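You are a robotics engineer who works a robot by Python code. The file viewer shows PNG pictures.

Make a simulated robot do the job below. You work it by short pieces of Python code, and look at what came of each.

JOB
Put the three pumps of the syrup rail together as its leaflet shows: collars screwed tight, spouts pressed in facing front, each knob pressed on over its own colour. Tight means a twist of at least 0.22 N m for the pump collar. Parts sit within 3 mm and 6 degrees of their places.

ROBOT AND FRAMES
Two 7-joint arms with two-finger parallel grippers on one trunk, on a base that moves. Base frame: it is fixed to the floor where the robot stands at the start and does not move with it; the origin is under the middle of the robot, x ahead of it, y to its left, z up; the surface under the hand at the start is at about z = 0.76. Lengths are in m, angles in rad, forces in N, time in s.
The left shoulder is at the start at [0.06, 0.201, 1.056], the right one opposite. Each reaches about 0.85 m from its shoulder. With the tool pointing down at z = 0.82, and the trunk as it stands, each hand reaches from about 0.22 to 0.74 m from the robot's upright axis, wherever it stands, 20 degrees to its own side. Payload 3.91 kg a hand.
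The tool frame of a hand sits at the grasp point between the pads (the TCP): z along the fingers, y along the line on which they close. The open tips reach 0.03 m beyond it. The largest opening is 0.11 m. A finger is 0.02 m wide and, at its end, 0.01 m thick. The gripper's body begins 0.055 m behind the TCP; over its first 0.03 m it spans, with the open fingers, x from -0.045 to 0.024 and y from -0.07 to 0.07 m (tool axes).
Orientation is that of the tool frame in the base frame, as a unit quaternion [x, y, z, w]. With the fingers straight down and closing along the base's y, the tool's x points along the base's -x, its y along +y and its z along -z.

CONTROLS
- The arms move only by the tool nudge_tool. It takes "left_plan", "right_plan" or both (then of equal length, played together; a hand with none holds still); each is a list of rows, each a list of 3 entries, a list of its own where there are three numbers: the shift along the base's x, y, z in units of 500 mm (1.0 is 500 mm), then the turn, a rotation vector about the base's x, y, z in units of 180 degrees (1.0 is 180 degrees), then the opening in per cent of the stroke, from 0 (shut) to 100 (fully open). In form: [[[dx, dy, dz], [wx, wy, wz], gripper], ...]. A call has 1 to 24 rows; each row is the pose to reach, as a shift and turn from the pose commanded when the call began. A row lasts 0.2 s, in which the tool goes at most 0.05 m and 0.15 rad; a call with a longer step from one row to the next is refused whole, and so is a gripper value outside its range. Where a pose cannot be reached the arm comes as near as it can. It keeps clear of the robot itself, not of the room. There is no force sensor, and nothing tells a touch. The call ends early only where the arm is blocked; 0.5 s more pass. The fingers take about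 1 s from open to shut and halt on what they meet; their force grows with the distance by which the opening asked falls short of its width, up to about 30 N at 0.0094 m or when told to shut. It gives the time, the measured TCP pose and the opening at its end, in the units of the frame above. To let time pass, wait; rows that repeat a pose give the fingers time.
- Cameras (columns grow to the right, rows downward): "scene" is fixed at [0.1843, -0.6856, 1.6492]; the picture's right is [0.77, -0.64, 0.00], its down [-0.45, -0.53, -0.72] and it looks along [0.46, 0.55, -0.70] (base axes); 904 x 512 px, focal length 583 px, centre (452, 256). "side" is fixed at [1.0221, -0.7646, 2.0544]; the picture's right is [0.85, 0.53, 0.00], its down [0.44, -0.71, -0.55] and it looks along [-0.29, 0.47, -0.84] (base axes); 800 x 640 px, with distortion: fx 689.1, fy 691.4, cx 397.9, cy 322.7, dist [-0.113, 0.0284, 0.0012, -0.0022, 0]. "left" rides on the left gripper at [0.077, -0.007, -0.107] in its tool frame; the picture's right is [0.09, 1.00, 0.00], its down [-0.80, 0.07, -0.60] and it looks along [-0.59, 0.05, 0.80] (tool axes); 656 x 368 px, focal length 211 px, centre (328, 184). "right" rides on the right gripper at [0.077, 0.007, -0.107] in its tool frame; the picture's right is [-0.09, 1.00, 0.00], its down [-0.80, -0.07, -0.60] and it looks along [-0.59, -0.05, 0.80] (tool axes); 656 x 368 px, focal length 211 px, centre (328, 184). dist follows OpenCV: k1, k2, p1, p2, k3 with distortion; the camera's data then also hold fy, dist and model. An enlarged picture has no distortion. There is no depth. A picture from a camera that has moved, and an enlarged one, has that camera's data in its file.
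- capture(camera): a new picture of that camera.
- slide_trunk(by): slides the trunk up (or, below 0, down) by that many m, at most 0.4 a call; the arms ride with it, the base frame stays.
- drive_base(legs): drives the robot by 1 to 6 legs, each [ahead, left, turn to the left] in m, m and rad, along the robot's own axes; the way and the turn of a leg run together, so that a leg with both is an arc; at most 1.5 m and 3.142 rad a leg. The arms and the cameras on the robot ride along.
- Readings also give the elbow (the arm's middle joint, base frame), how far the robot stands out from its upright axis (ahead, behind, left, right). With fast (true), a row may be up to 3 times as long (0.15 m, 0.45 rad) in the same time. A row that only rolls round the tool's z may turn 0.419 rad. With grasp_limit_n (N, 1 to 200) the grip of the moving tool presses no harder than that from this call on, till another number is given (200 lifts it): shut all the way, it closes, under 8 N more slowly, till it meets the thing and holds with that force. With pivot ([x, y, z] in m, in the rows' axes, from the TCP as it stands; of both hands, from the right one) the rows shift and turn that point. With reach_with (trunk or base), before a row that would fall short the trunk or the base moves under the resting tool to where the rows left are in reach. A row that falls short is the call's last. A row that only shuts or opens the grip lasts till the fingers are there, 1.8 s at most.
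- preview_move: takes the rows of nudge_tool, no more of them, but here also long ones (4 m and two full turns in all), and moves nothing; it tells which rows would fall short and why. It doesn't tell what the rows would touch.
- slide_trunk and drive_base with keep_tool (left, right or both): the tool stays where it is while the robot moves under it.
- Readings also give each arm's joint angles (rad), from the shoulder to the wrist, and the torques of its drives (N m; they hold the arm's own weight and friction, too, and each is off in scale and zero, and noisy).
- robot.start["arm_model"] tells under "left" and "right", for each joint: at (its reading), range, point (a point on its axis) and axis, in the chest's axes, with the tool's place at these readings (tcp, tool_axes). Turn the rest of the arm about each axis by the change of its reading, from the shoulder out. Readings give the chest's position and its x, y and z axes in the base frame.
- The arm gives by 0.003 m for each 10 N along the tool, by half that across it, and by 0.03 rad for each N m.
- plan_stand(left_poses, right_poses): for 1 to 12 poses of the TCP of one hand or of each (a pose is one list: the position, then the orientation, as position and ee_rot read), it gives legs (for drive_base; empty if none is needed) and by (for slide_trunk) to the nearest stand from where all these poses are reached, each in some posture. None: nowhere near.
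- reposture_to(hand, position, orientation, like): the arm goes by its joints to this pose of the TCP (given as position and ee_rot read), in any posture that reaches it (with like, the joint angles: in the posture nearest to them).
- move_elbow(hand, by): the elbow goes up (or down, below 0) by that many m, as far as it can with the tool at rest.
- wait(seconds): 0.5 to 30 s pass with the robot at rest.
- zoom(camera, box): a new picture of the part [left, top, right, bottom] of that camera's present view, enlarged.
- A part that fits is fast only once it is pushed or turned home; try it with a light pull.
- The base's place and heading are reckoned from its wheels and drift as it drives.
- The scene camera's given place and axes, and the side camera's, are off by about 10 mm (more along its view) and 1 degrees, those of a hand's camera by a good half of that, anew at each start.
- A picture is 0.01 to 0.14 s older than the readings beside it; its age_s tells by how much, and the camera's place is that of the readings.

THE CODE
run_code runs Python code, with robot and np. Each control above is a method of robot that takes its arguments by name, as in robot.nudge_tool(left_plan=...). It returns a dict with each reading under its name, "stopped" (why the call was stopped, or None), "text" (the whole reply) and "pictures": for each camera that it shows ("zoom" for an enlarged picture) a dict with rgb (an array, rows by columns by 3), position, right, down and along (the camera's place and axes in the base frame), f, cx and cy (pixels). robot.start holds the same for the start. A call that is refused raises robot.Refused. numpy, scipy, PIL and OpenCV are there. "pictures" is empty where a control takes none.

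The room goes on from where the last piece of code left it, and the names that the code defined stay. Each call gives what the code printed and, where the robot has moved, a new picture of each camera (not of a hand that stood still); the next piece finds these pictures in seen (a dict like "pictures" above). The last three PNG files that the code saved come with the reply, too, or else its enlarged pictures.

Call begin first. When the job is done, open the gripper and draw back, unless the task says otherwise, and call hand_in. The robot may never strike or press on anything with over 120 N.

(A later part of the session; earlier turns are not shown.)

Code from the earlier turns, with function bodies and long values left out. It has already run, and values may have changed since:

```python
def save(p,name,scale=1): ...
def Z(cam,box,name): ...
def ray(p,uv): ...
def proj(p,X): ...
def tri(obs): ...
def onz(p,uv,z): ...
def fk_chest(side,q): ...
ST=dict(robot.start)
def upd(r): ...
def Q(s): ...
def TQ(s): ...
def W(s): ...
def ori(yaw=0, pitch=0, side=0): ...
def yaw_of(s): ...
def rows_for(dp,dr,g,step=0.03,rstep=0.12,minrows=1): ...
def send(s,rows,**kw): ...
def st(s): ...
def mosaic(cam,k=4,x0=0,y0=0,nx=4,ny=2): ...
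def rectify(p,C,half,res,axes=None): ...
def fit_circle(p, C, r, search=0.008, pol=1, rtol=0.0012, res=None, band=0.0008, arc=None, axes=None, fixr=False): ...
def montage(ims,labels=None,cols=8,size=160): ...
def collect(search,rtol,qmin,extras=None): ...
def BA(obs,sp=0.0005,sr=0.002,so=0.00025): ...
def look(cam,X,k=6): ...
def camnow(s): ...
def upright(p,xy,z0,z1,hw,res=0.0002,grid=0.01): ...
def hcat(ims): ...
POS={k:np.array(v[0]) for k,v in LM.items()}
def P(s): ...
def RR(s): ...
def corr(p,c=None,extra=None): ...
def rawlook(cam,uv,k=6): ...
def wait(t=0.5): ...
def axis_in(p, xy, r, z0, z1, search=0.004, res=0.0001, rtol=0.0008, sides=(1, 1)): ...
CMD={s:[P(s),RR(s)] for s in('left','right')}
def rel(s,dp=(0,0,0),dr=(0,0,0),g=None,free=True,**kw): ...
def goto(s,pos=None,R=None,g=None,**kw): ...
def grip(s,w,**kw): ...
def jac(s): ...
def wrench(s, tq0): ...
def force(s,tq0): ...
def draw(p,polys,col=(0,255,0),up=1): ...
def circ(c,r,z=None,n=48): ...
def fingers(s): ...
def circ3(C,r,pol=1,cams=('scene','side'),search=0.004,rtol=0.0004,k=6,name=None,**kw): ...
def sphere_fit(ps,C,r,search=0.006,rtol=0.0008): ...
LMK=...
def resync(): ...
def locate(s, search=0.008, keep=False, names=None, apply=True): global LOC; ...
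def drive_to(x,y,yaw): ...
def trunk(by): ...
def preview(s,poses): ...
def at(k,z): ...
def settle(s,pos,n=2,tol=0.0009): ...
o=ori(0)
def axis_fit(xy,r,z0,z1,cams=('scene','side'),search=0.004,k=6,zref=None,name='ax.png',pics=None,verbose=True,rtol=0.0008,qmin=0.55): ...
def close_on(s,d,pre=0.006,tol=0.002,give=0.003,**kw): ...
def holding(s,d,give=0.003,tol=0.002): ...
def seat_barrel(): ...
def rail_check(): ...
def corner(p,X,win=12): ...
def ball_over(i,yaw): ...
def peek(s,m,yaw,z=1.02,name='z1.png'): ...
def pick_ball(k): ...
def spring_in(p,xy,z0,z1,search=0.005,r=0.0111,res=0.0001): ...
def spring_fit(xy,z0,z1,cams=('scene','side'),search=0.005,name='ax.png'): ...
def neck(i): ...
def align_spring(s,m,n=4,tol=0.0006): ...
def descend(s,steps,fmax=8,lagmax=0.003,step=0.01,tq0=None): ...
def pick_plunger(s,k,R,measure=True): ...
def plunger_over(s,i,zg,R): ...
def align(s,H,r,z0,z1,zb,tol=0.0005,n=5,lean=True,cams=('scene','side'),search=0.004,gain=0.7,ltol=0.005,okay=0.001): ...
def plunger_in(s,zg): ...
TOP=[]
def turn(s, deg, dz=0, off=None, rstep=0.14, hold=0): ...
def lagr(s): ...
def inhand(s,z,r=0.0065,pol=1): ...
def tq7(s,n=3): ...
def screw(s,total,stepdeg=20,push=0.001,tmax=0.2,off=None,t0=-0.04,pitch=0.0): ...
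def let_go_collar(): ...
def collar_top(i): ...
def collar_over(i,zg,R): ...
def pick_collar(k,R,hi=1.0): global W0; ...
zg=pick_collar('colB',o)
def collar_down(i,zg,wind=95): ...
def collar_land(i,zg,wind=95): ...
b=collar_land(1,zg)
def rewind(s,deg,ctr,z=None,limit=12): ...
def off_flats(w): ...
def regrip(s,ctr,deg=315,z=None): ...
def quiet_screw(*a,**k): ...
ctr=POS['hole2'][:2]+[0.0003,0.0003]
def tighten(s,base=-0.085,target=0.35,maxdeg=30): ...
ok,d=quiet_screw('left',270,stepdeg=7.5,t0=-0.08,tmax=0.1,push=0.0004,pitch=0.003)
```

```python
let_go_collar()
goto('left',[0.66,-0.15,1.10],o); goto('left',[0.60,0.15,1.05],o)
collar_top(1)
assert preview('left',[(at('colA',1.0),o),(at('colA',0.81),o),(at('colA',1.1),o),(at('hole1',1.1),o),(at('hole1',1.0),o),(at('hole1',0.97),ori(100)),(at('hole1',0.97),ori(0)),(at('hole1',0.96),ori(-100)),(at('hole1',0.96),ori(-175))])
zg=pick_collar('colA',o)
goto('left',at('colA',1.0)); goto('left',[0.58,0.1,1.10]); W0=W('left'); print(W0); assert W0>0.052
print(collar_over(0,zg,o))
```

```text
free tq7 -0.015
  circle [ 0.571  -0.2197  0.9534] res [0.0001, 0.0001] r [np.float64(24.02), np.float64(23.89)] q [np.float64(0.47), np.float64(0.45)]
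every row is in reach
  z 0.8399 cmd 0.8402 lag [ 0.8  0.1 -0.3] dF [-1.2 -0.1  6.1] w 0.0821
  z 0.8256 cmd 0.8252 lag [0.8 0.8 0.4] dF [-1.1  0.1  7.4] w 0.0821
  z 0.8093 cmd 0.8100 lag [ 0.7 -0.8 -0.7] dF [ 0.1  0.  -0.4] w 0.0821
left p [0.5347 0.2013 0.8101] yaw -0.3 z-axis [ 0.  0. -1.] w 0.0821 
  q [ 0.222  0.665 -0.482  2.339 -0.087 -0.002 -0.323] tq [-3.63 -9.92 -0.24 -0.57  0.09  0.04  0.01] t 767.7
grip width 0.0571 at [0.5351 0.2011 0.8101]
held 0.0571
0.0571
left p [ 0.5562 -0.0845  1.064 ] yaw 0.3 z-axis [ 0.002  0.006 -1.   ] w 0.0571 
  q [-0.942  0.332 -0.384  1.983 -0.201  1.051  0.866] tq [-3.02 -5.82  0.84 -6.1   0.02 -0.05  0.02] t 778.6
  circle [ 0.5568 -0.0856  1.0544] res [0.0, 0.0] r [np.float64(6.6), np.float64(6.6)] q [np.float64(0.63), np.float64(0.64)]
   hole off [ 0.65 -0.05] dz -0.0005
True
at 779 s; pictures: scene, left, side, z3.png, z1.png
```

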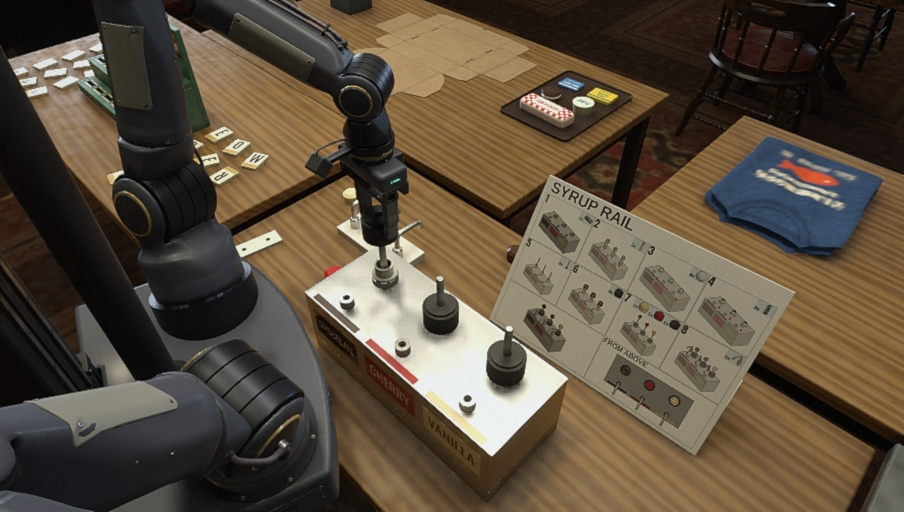

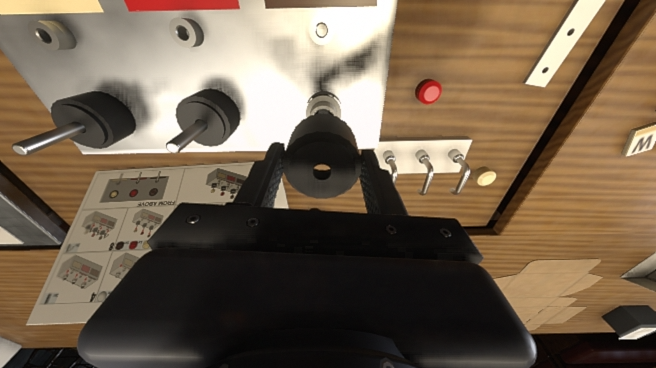

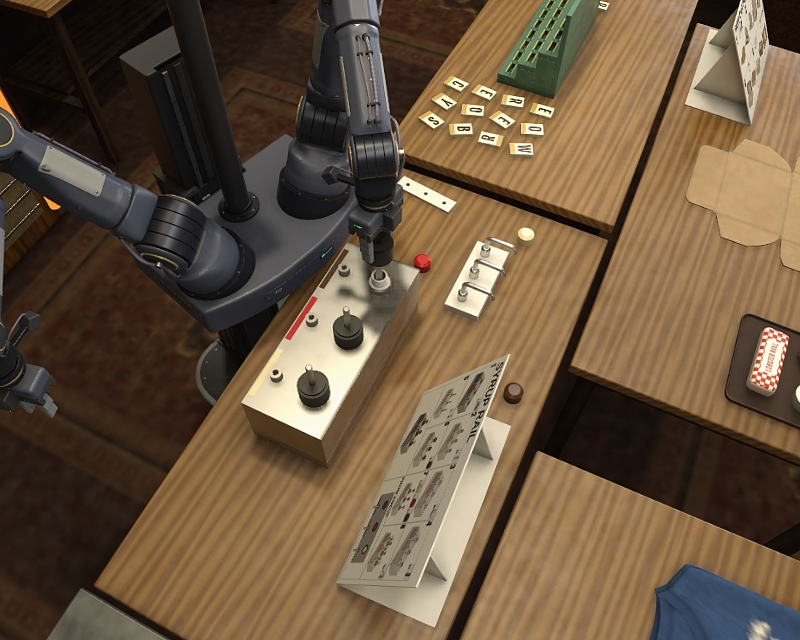

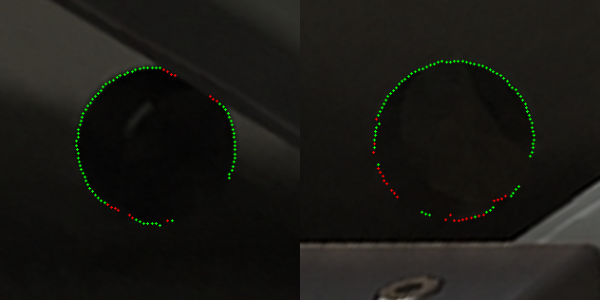

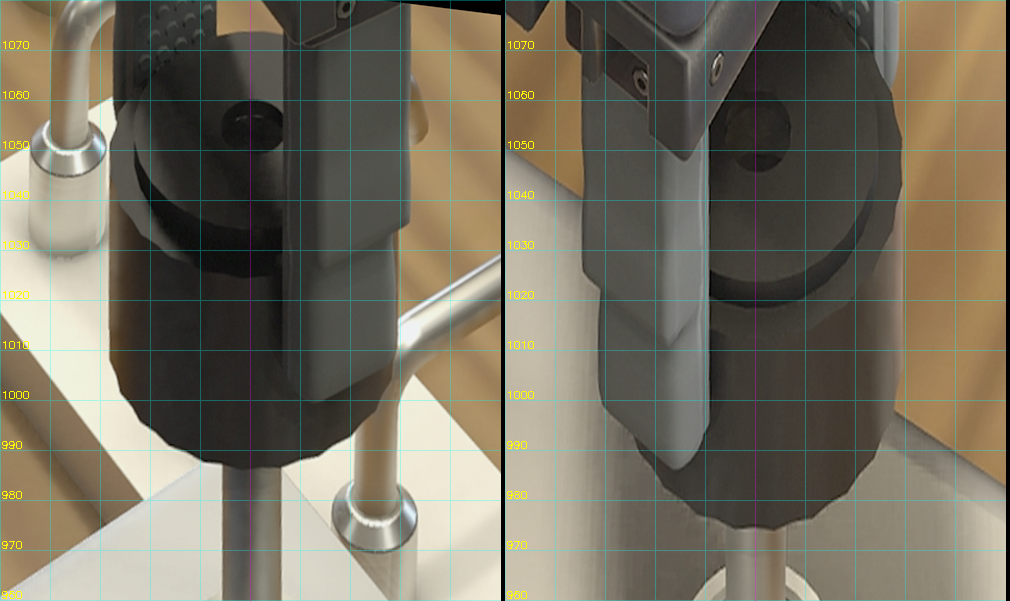

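```python
collar_down(0,zg)
```

```text
z 1.0477 cmd 1.0482 lag [-0.2  0.1 -0.5] dF [-1.1  3.9  4.2] w 0.0571
  z 1.0331 cmd 1.0332 lag [ 0.2  1.4 -0.1] dF [-1.3  0.8  1.8] w 0.0571
  z 1.0270 cmd 1.0262 lag [-0.3  0.3  0.8] dF [-0.1 -1.9 -2.8] w 0.0571
  z 1.0239 cmd 1.0232 lag [ 0.2 -0.1  0.7] dF [ 1.6 -1.  -3.5] w 0.0571
  z 1.0212 cmd 1.0202 lag [0.9 0.3 1. ] dF [-0.8 -1.3 -1.9] w 0.0571
  z 1.0172 cmd 1.0162 lag [-1.   0.1  1. ] dF [-1.1 -1.1 -1.4] w 0.0571
  z 1.0076 cmd 1.0082 lag [-0.7 -0.2 -0.6] dF [-0.9  1.3  0.2] w 0.0571
at 783 s; pictures: scene, left, side, z2.png, z1.png
```

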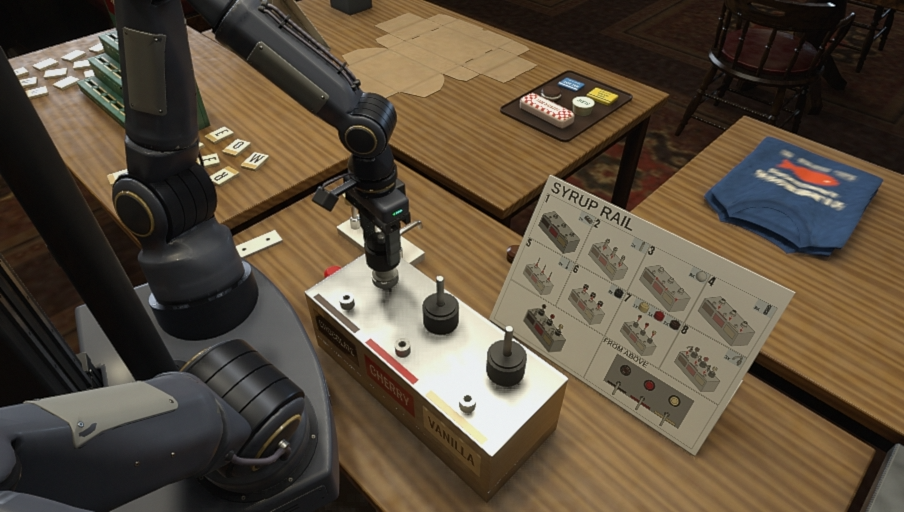

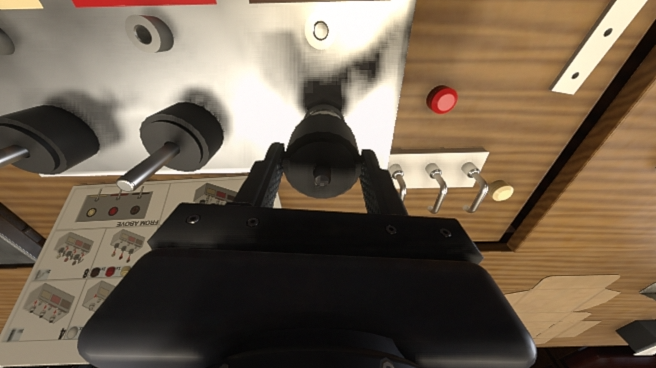

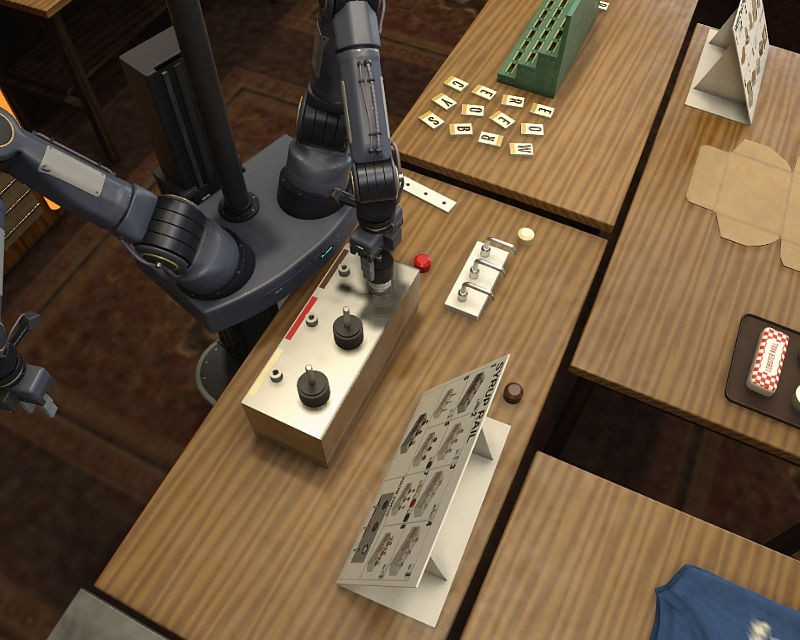

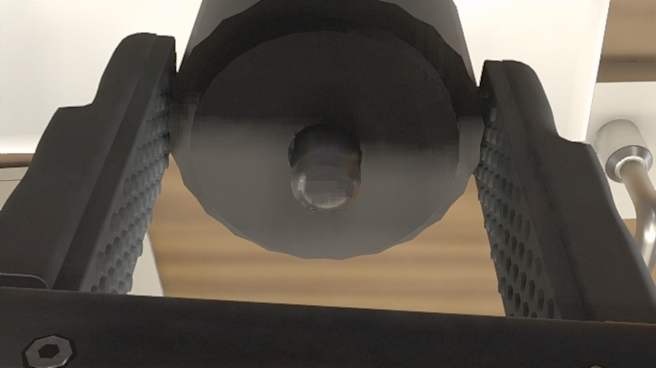

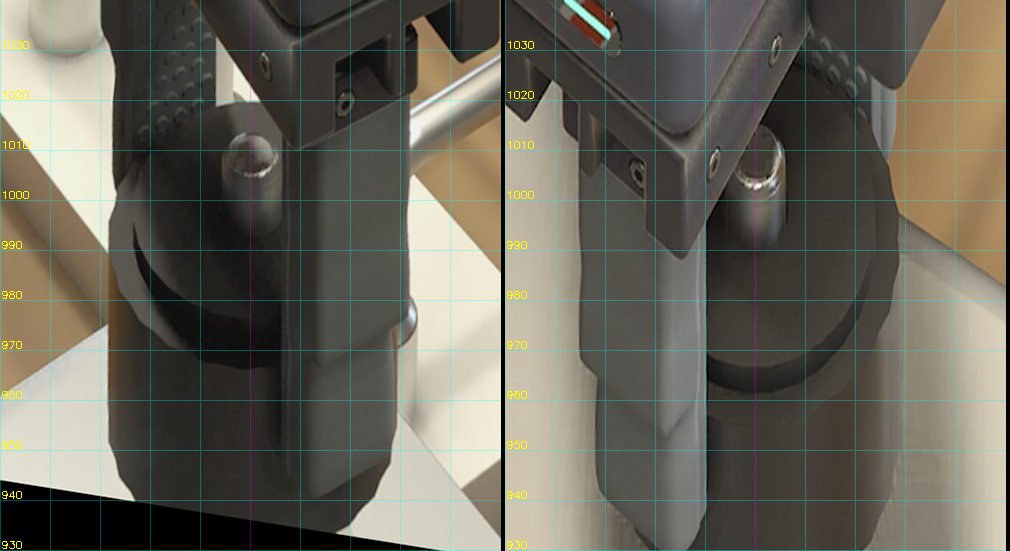

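```python
b=collar_land(0,zg)
assert 0.918<b<0.9225
rel('left',[0,0,P('left')[2]-0.001-CMD['left'][0][2]],free=False)
ok,d=quiet_screw('left',315,stepdeg=22.5,t0=-0.08,tmax=0.14,push=0.0007,pitch=0.003)
assert ok and P('left')[2]-(zg-0.76)<b-0.0015
ctr=POS['hole1'][:2]+[0.0002,0.0003]
for k in range(2):
    regrip('left',ctr)
    ok,d=quiet_screw('left',315,stepdeg=22.5 if k==0 else 15,t0=-0.08,tmax=0.13,push=0.0004,pitch=0.003)
    if not ok: break
print(ok,d)
```

```text
left p [ 0.5565 -0.0849  1.0079] yaw 95.2 z-axis [-0.0015  0.0013 -1.    ] w 0.0571 
  q [-1.213  0.543 -0.803  2.068  0.094  0.841  2.229] tq [-2.31 -7.28 -0.91 -5.3  -0.08 -0.09 -0.08] t 786.3
  z 0.9955 cmd 0.9962 lag [-0.1 -0.2 -0.7] dF [-1.9  0.6  2.3] w 0.0571
  z 0.9855 cmd 0.9862 lag [ 0.1 -0.9 -0.7] dF [ 1.5 -1.8 -2.8] w 0.0571
  z 0.9808 cmd 0.9812 lag [ 1.1 -2.2 -0.4] dF [-2.4  2.3  4.2] w 0.0571
  z 0.9789 cmd 0.9782 lag [ 0.1 -0.9  0.7] dF [-1.5  2.   2.2] w 0.0571
  z 0.9777 cmd 0.9762 lag [-0.4 -0.3  1.5] dF [-2.   2.8  3.8] w 0.0571
  z 0.9749 cmd 0.9742 lag [-0.6 -0.3  0.7] dF [-2.1  3.5  5.5] w 0.0571
  z 0.9713 cmd 0.9722 lag [ 0.3 -0.2 -0.9] dF [-3.7  0.6  1.5] w 0.0577
  z 0.9712 cmd 0.9702 lag [ 0.2 -0.2  1. ] dF [-3.4  0.9 -7.2] w 0.0573
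collar bottom 0.9210999999999999
turned  22 yaw   72.9 q7  1.89 z 0.9710 lag [-0.2 -0.2  0.7] rot [-1.  1.  6.] tq7 -0.07 w 0.0573
  ... tq7 -0.10 -0.08 -0.10 -0.08 -0.09 -0.10 -0.08 -0.07 -0.07 -0.08
  turned 270 yaw -174.8 q7 -1.76 z 0.9712 lag [1.2 1.3 1.9] rot [ 2. -8.  2.] tq7 -0.08 w 0.0574
  turned 292 yaw  162.6 q7 -2.12 z 0.9710 lag [1.2 0.9 0.7] rot [-1. -3. -0.] tq7 -0.12 w 0.0574
  turned 315 yaw  140.2 q7 -2.47 z 0.9698 lag [ 0.6  0.5 -0.3] rot [ 0. -3.  2.] tq7 -0.08 w 0.0574
Traceback (most recent call last):
  File "code76", line 6, in <module>
    assert ok and P('left')[2]-(zg-0.76)<b-0.0015
           ^^^^^^^^^^^^^^^^^^^^^^^^^^^^^^^^^^^^^^
AssertionError
at 805 s; pictures: scene, left, side
```

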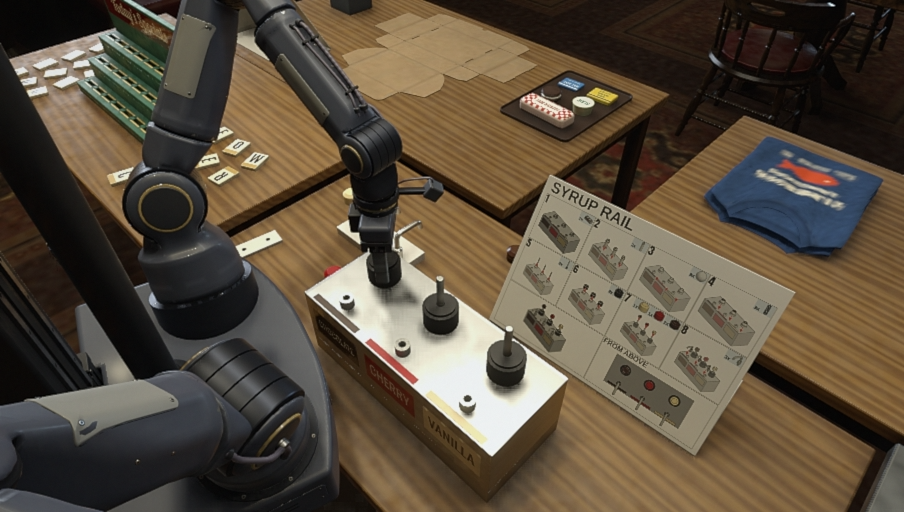

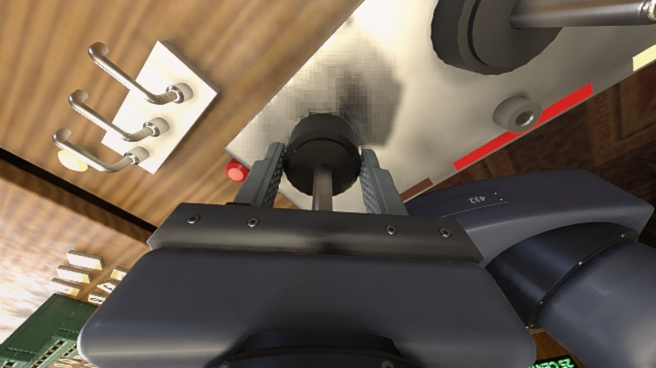

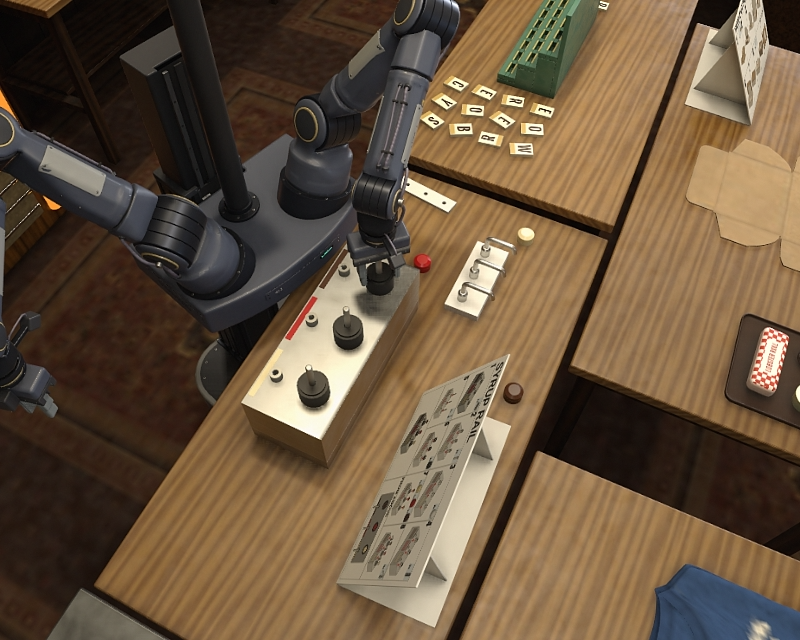

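```python
rel('left',[0,0,P('left')[2]-CMD['left'][0][2]],free=False); zs=P('left')[2]
grip('left',0.074); rel('left',[0,0,0.10]); turn('left',160,rstep=0.3); turn('left',60,rstep=0.3)
H=POS['hole1']
circ3([H[0],H[1],0.960],0.024,pol=0,search=0.003,k=8,name='z1.png')
save(hcat([upright(look(c_,H+[0,0,0.02],8),H,0.87,1.02,0.05) for c_ in('scene','side')]),'z2.png')
```

```text
circle [ 0.5565 -0.085   0.9597] res [0.0, 0.0] r [np.float64(23.97), np.float64(23.98)] q [np.float64(0.55), np.float64(0.55)]
at 811 s; pictures: scene, left, side, z1.png, z2.png
```

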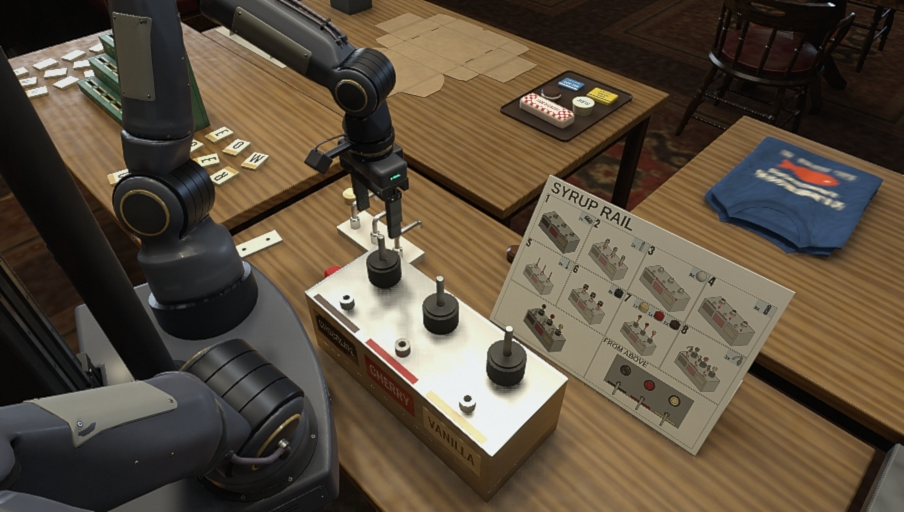

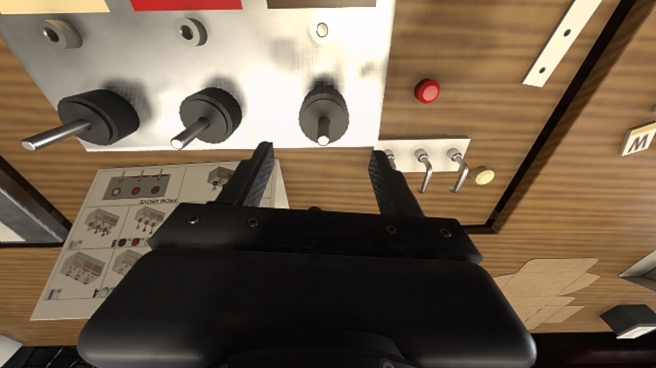

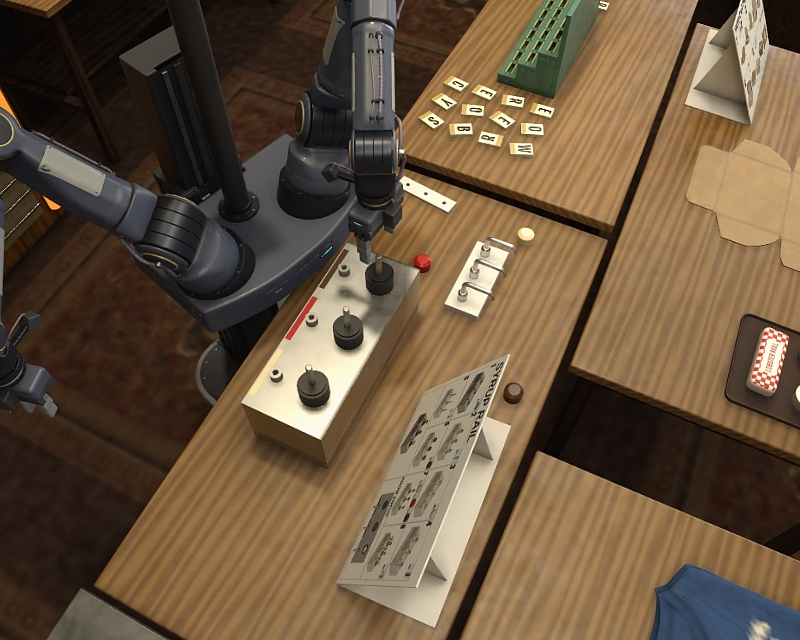

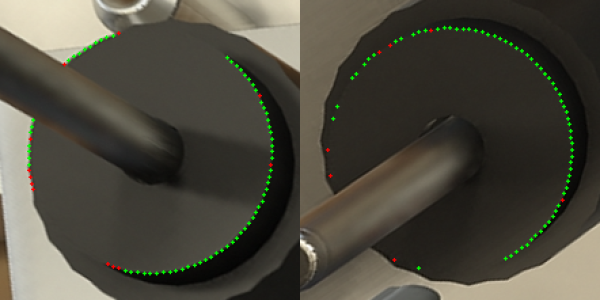

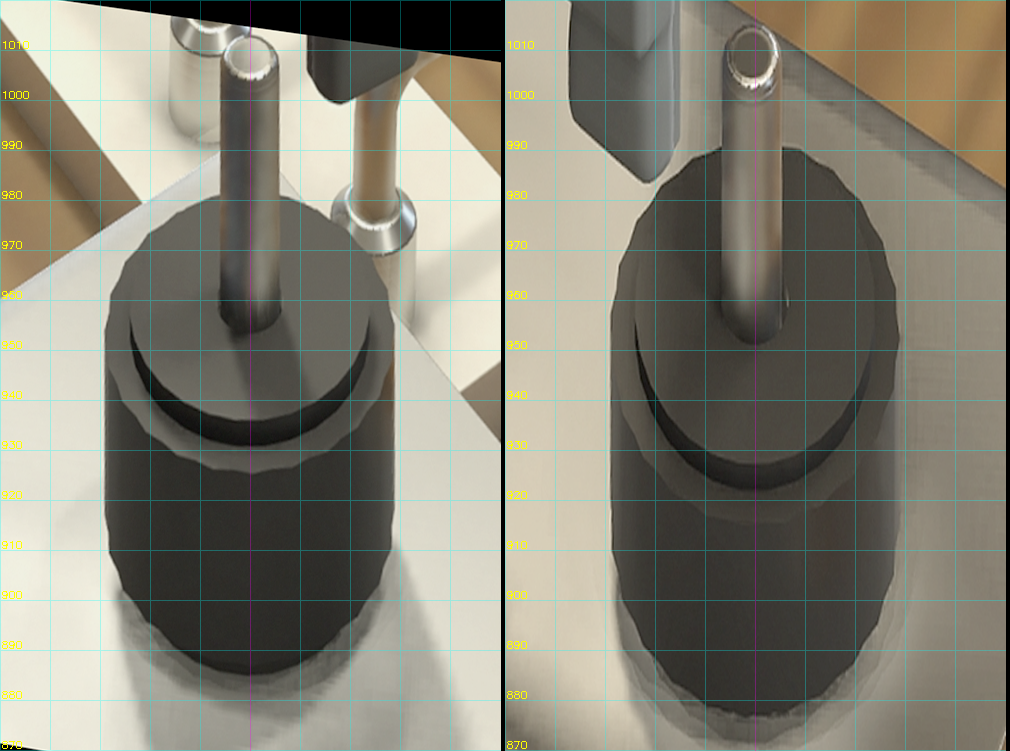

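```python
ctr=POS['hole1'][:2]+[0.0002,0.0003]
turn('left',115,rstep=0.3)
goto('left',[ctr[0],ctr[1],1.02]); assert descend('left',[0.025,CMD['left'][0][2]-0.025-0.968])
close_on('left',0.0562,pre=0.006,give=0.001,tol=0.003,grasp_limit_n=12); st('left')
ok,d=quiet_screw('left',315,stepdeg=22.5,t0=-0.08,tmax=0.13,push=0.0004,pitch=0.003); assert ok
regrip('left',ctr,z=0.966)
ok,d=quiet_screw('left',315,stepdeg=15,t0=-0.08,tmax=0.13,push=0.0004,pitch=0.003); assert ok
regrip('left',ctr,270,z=0.963)
ok,d=quiet_screw('left',270,stepdeg=7.5,t0=-0.08,tmax=0.1,push=0.0004,pitch=0.003)
print(ok,d)
if not ok and not ST['stopped']: print(tighten('left'))
```

```text
z 0.9949 cmd 0.9949 lag [ 0.9 -1.   0. ] dF [-1.   1.8  2.7] w 0.0743
  z 0.9691 cmd 0.9680 lag [ 0.4 -0.8  1.1] dF [-1.2  0.5 -0.5] w 0.0743
grip width 0.055 at [ 0.5568 -0.0854  0.9694]
left p [ 0.5568 -0.0854  0.9694] yaw 115.2 z-axis [ 0.0005  0.0045 -1.    ] w 0.055 
  q [-0.857  0.539 -0.389  2.108 -0.173  0.707  2.833] tq [-3.82 -8.09  0.74 -4.34  0.24 -0.15 -0.04] t 817.8
turned  22 yaw   92.7 q7  2.50 z 0.9692 lag [-0.3 -0.2  0.4] rot [-1. -2.  1.] tq7 -0.09 w 0.0547
  ... tq7 -0.09 -0.10 -0.10 -0.09 -0.08 -0.05 -0.07 -0.06 -0.08 -0.09
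  turned 270 yaw -154.6 q7 -1.28 z 0.9670 lag [ 1.1  0.5 -0.3] rot [4. 1. 4.] tq7 0.01 w 0.0542
  turned 292 yaw -177.2 q7 -1.63 z 0.9668 lag [1.1 0.2 0.4] rot [ 4. -3.  4.] tq7 -0.09 w 0.0542
  turned 315 yaw  160.1 q7 -1.99 z 0.9666 lag [ 1.1 -0.   0.4] rot [ 3. -6.  1.] tq7 -0.06 w 0.0542
grip width 0.0539 at [ 0.5575 -0.0845  0.9657]
regripped q7 2.81 w 0.0539
turned  15 yaw  100.3 q7  2.60 z 0.9655 lag [0.7 0.3 0.3] rot [-0. -2.  3.] tq7 -0.08 w 0.0539
  ... tq7 -0.10 -0.08 -0.07 -0.07 0.01 -0.06 -0.08 -0.08 -0.09 -0.09 -0.03 0.01 -0.11 -0.08 -0.09 -0.04 -0.08
  turned 285 yaw -170.1 q7 -1.52 z 0.9630 lag [ 0.2  0.  -0.2] rot [-0. -1. -3.] tq7 -0.06 w 0.0534
  turned 300 yaw  175.1 q7 -1.75 z 0.9629 lag [0.2 0.  0.4] rot [-0.  1.  1.] tq7 -0.10 w 0.0534
  turned 315 yaw  160.0 q7 -1.99 z 0.9627 lag [0.2 0.1 0.3] rot [-0.  1. -1.] tq7 -0.09 w 0.0534
grip width 0.0533 at [ 0.5573 -0.0842  0.9626]
regripped q7 2.15 w 0.0533
turned   7 yaw   62.8 q7  2.05 z 0.9625 lag [0.5 0.6 0.4] rot [ 1. -2.  4.] tq7 -0.10 w 0.0532
  ... tq7 -0.08 -0.09 -0.09 -0.07 -0.09 -0.09 -0.09 -0.09 -0.08 -0.05 -0.07 -0.08 -0.08 -0.08
  turned 120 yaw  -49.7 q7  0.36 z 0.9619 lag [0.1 0.4 0.4] rot [-1.  0.  3.] tq7 -0.08 w 0.0532
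  turned 127 yaw  -57.4 q7  0.25 z 0.9619 lag [-0.   0.3  0.5] rot [ 2. -2. -0.] tq7 -0.10 w 0.0532
  turned 135 yaw  -64.5 q7  0.13 z 0.9618 lag [-0.   0.4  0.4] rot [ 1. -4.  7.] tq7 -0.23 w 0.0532
False 135.0
  +4 deg net 0.245 yaw -68.2 rot [-2. -1. 13.] w 0.0532
  +6 deg net 0.275 yaw -70.1 rot [ 1. -1. 13.] w 0.0532
  +8 deg net 0.275 yaw -72.1 rot [-2. -1. 14.] w 0.0532
  +10 deg net 0.345 yaw -73.9 rot [-1. -2. 17.] w 0.0532
  +12 deg net 0.415 yaw -76.0 rot [-1. -2. 16.] w 0.0532
0.415
at 876 s; pictures: scene, left, side
```

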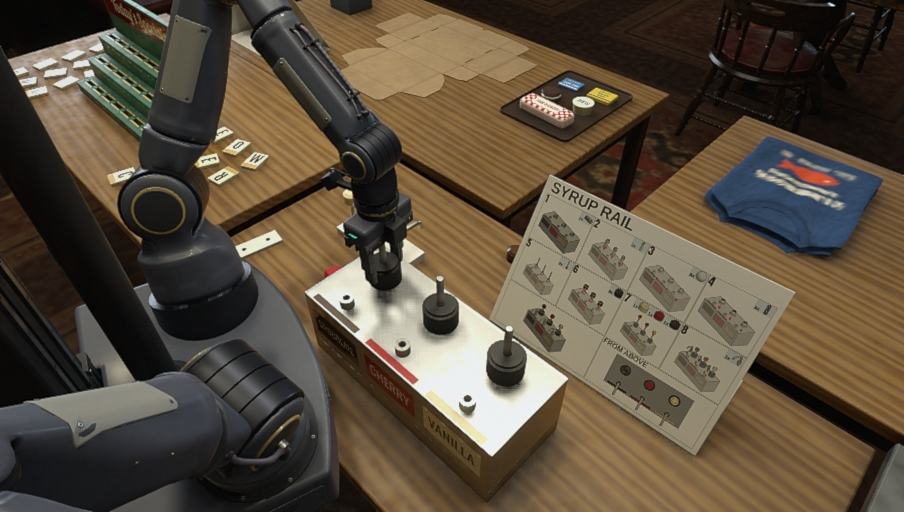

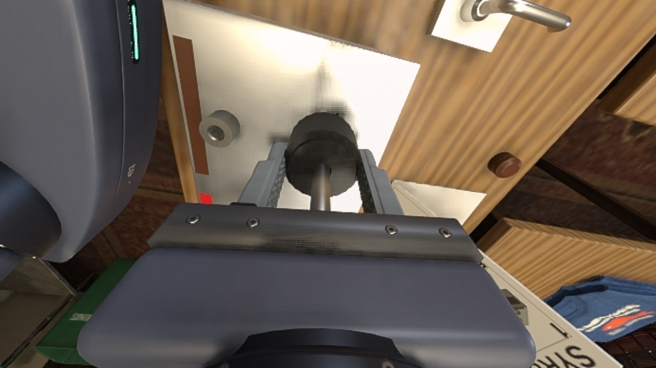

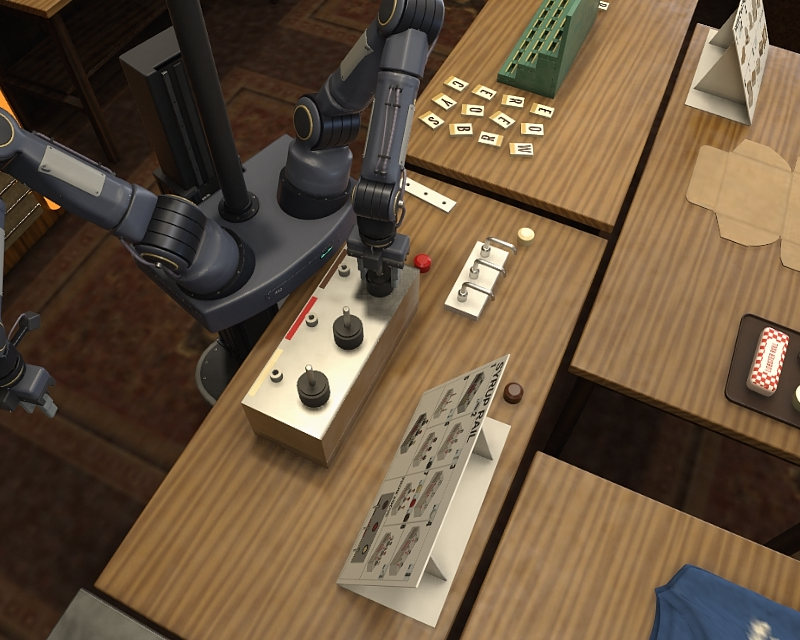

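```python
let_go_collar()
goto('left',[0.62,0.05,1.08],o); goto('left',[0.70,0.30,1.0],o)
for i in range(3): collar_top(i)
def stem(i,z=1.009):
    H=POS['hole%d'%(i+1)]
    c,sl=axis_fit(H,0.006,0.975,1.0,zref=1.009,search=0.003,k=8,name=None,qmin=0.45)
    X=circ3(np.r_[c,z],0.0048,pol=-1,search=0.003,k=8); TOP[i]=np.r_[c,X[2]]; return TOP[i]
for i in range(3): stem(i)
c,_=axis_fit(POS['yel'],0.020,0.763,0.777,search=0.003,k=8,name=None); POS['yel'][:2]=c
ims=[draw(look(c_,POS[k],10 if c_!='left' else 6),[circ(POS[k],0.0126,0.786),circ(POS[k],0.02,0.779),circ(POS[k],0.02,0.76)]) for k,c_ in(('yel','side'),('yel','left'))]
save(hcat(ims),'z1.png')
ims=[draw(look(c_,POS[k],10 if c_!='left' else 6),[circ(POS[k],0.0126,0.786),circ(POS[k],0.02,0.779),circ(POS[k],0.02,0.76)]) for k,c_ in(('red','side'),('brown','side'))]
save(hcat(ims),'z2.png')
```

```text
free tq7 -0.03
  circle [ 0.5565 -0.0851  0.9532] res [0.0001, 0.0001] r [np.float64(24.0), np.float64(23.89)] q [np.float64(0.57), np.float64(0.47)]
  circle [ 0.571  -0.2197  0.9534] res [0.0001, 0.0001] r [np.float64(24.02), np.float64(23.92)] q [np.float64(0.46), np.float64(0.45)]
  circle [ 0.5855 -0.3542  0.9539] res [0.0001, 0.0001] r [np.float64(24.32), np.float64(23.99)] q [np.float64(0.38), np.float64(0.45)]
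 axis [ 0.5562 -0.0856] lean [0.0005 0.0039] scene r5.92 q1.00 side r5.97 q0.97 
  circle [ 0.556  -0.0854  1.0087] res [0.0002, 0.0002] r [np.float64(4.71), np.float64(4.64)] q [np.float64(0.48), np.float64(0.56)]
 axis [ 0.5713 -0.219 ] lean [-0.0019 -0.0002] scene r5.93 q0.95 side r5.90 q0.94 
  circle [ 0.5715 -0.219   1.0089] res [0.0001, 0.0001] r [np.float64(4.71), np.float64(4.64)] q [np.float64(0.54), np.float64(0.59)]
 axis [ 0.5848 -0.3538] lean [-0.     -0.0063] scene r5.92 q0.95 side r5.84 q0.76 
  circle [ 0.5849 -0.3538  1.0089] res [0.0, 0.0] r [np.float64(4.7), np.float64(4.6)] q [np.float64(0.57), np.float64(0.62)]
 axis [0.7193 0.3074] lean [-0.  0.] scene r20.11 q0.96 side r20.07 q0.79
at 886 s; pictures: scene, left, side, z1.png, z2.png
```

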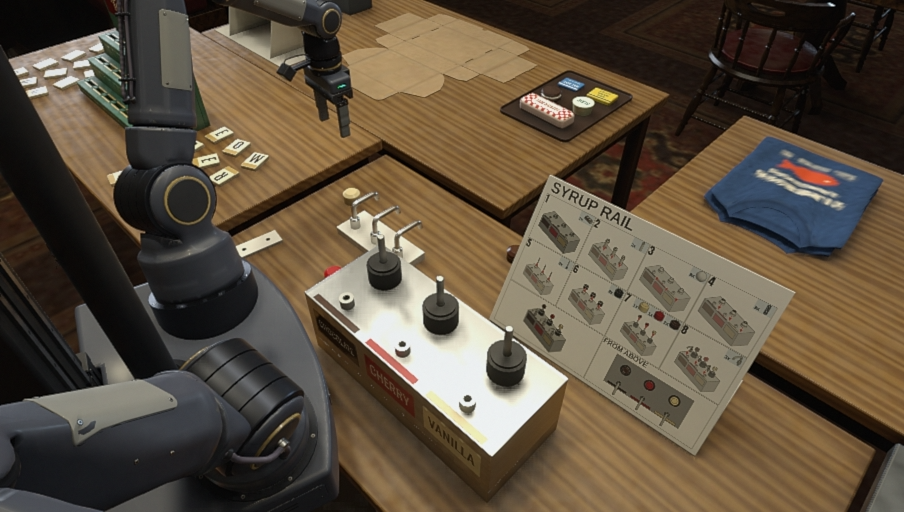

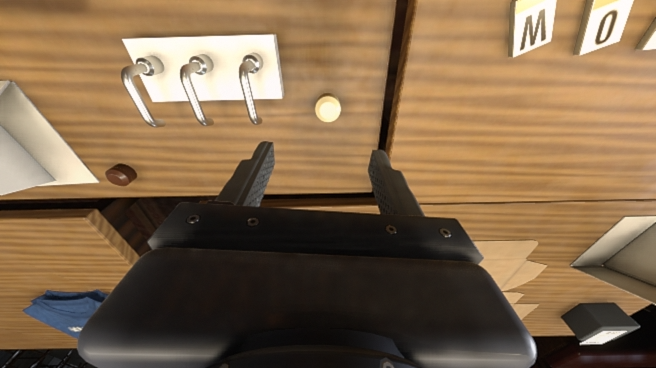

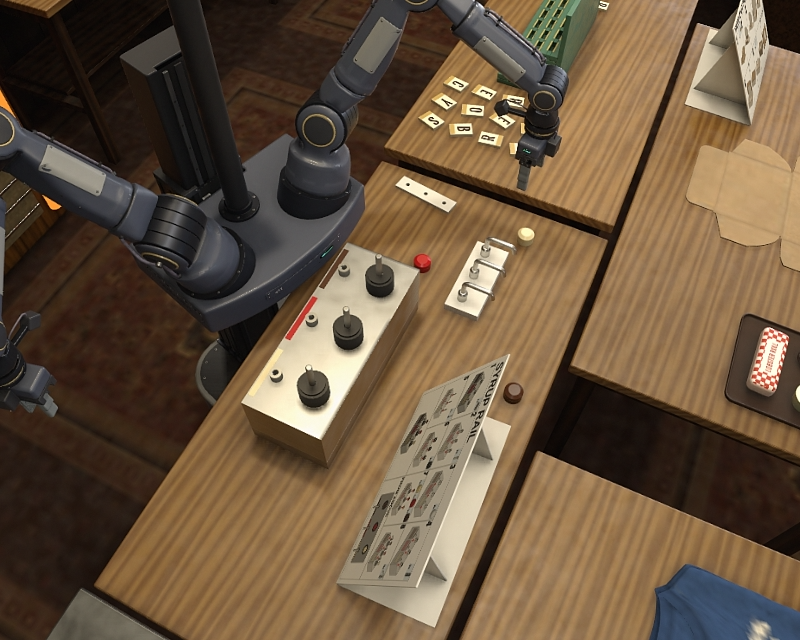

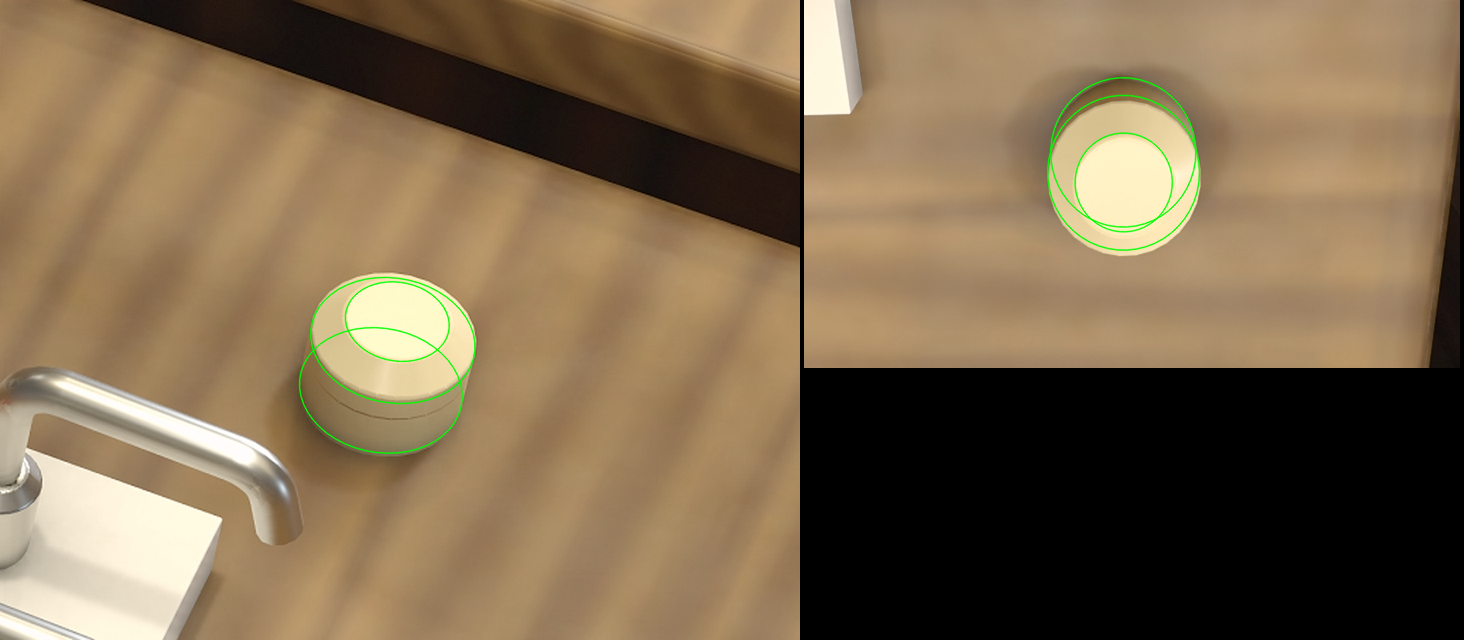

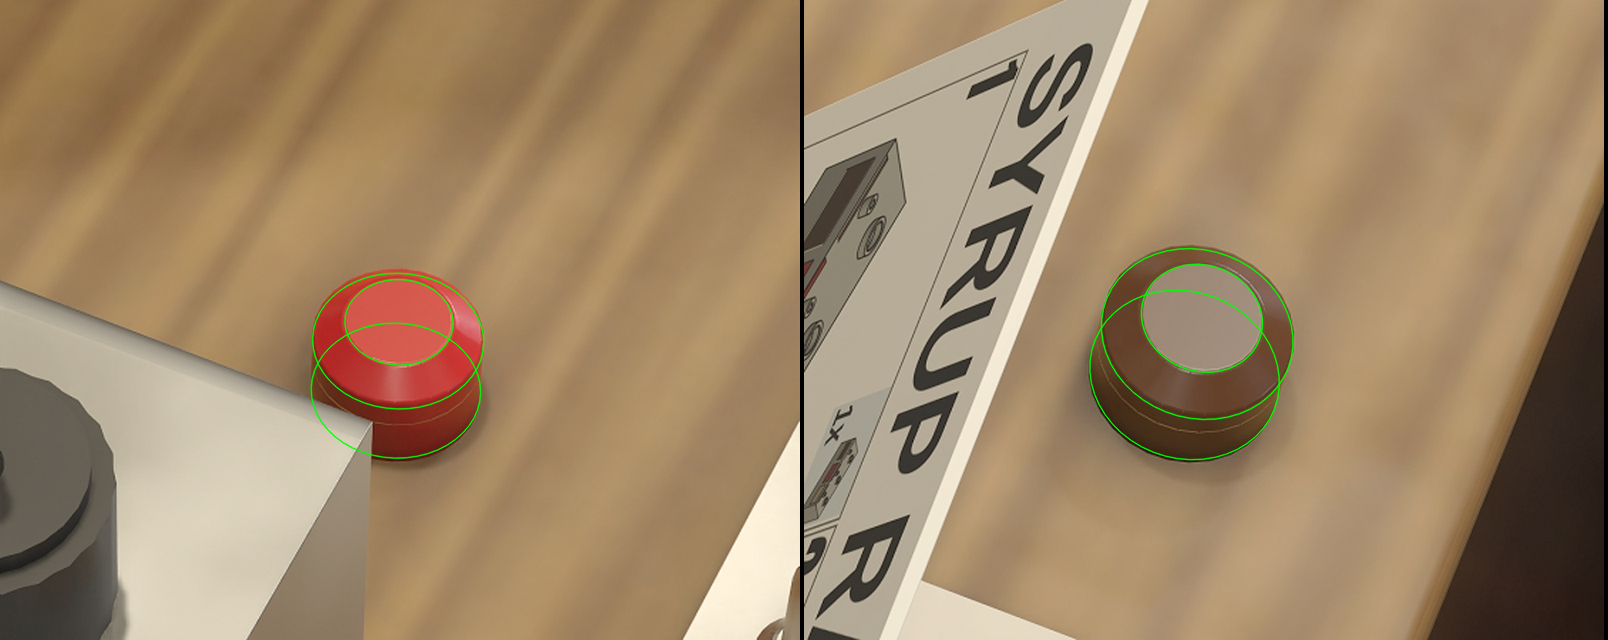

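```python
def pick_knob(k,R,hi=1.0,zg0=0.7945,shift=(0,0)):
    global W0
    t=lambda z: at(k,z)+[shift[0],shift[1],0]
    goto('left',t(hi),R,g=55); goto('left',t(0.86)); settle('left',t(0.86))
    assert descend('left',[0.02,0.02,0.015,CMD['left'][0][2]-0.055-zg0]); settle('left',t(zg0),n=3,tol=0.0007); st('left')
    close_on('left',0.040,pre=0.006,give=0.0025,tol=0.003,grasp_limit_n=30); zg=P('left')[2]
    LMK.pop(k,None)
    rel('left',[0,0,0.02],step=0.008); W0=W('left'); print('held',W0); assert W0>0.033
    return zg
def knob_pos(xy,ztop,name='z3.png'):
    # the shoulder circle (r 20 mm) and the top circle (r 12.6 mm), seen by the fixed cameras
    ob=[];ims=[]
    for c_ in('scene','side'):
        p=look(c_,[xy[0],xy[1],ztop],8)
        f=fit_circle(p,[xy[0],xy[1],ztop],0.0127,search=0.003,pol=0,rtol=0,fixr=True); ob.append((p,f['uv'])); ims.append(f['vis']); print('   ',c_,'q %.2f'%f['q'],end='')
    X,e=tri(ob); print('  knob top',X,e,'dz %.4f'%(X[2]-ztop)); save(montage(ims,size=300),name); return X
zg=pick_knob('yel',o)
goto('left',at('yel',1.0)); goto('left',[0.70,0.0,1.10]); goto('left',[0.66,-0.30,1.10])
t=TOP[2]; goto('left',[t[0],t[1],1.08]); goto('left',[t[0],t[1],zg+1.009-0.76+0.004],step=0.01); st('left')
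zt=P('left')[2]-(zg-0.786)
X=knob_pos(t,zt); print((X-t)*1e3)
save(hcat([upright(look(c_,t+[0,0,0.01],8),t,0.97,1.07,0.04) for c_ in('scene','side','left')]),'z1.png')
```

```text
z 0.8390 cmd 0.8402 lag [ 0.5  0.3 -1.2] dF [-0.4  0.4  0.4] w 0.0612
  z 0.8200 cmd 0.8202 lag [-0.3  0.7 -0.2] dF [-1.  -0.4  0.8] w 0.0612
  z 0.8056 cmd 0.8052 lag [-0.2  1.2  0.4] dF [ 0.1 -0.1  0.1] w 0.0612
  z 0.7945 cmd 0.7945 lag [ 0.4 -0.2  0. ] dF [-2.  -0.9  2.6] w 0.0612
left p [0.7199 0.3074 0.7945] yaw -0.2 z-axis [-0.004  0.002 -1.   ] w 0.0612 
  q [ 0.585  0.831 -0.117  1.545 -0.349  0.581 -0.202] tq [ -4.56 -16.67   0.66  -3.53  -0.02  -0.06   0.  ] t 892.7
grip width 0.0384 at [0.7201 0.3073 0.7943]
held 0.0384
left p [ 0.5852 -0.3539  1.0479] yaw -0.1 z-axis [-0.004  0.002 -1.   ] w 0.0384 
  q [-0.785  1.04   0.209  1.084 -0.398  1.339  1.251] tq [ -4.48 -17.88   1.97  -6.37   0.07   0.    -0.03] t 906.9
    scene q 0.39    side q 0.32  knob top [ 0.5833 -0.3552  1.0407] [0.0002, 0.0002] dz 0.0011
[-1.4917 -1.3193 31.7669]
at 907 s; pictures: scene, left, side, z3.png, z1.png
```

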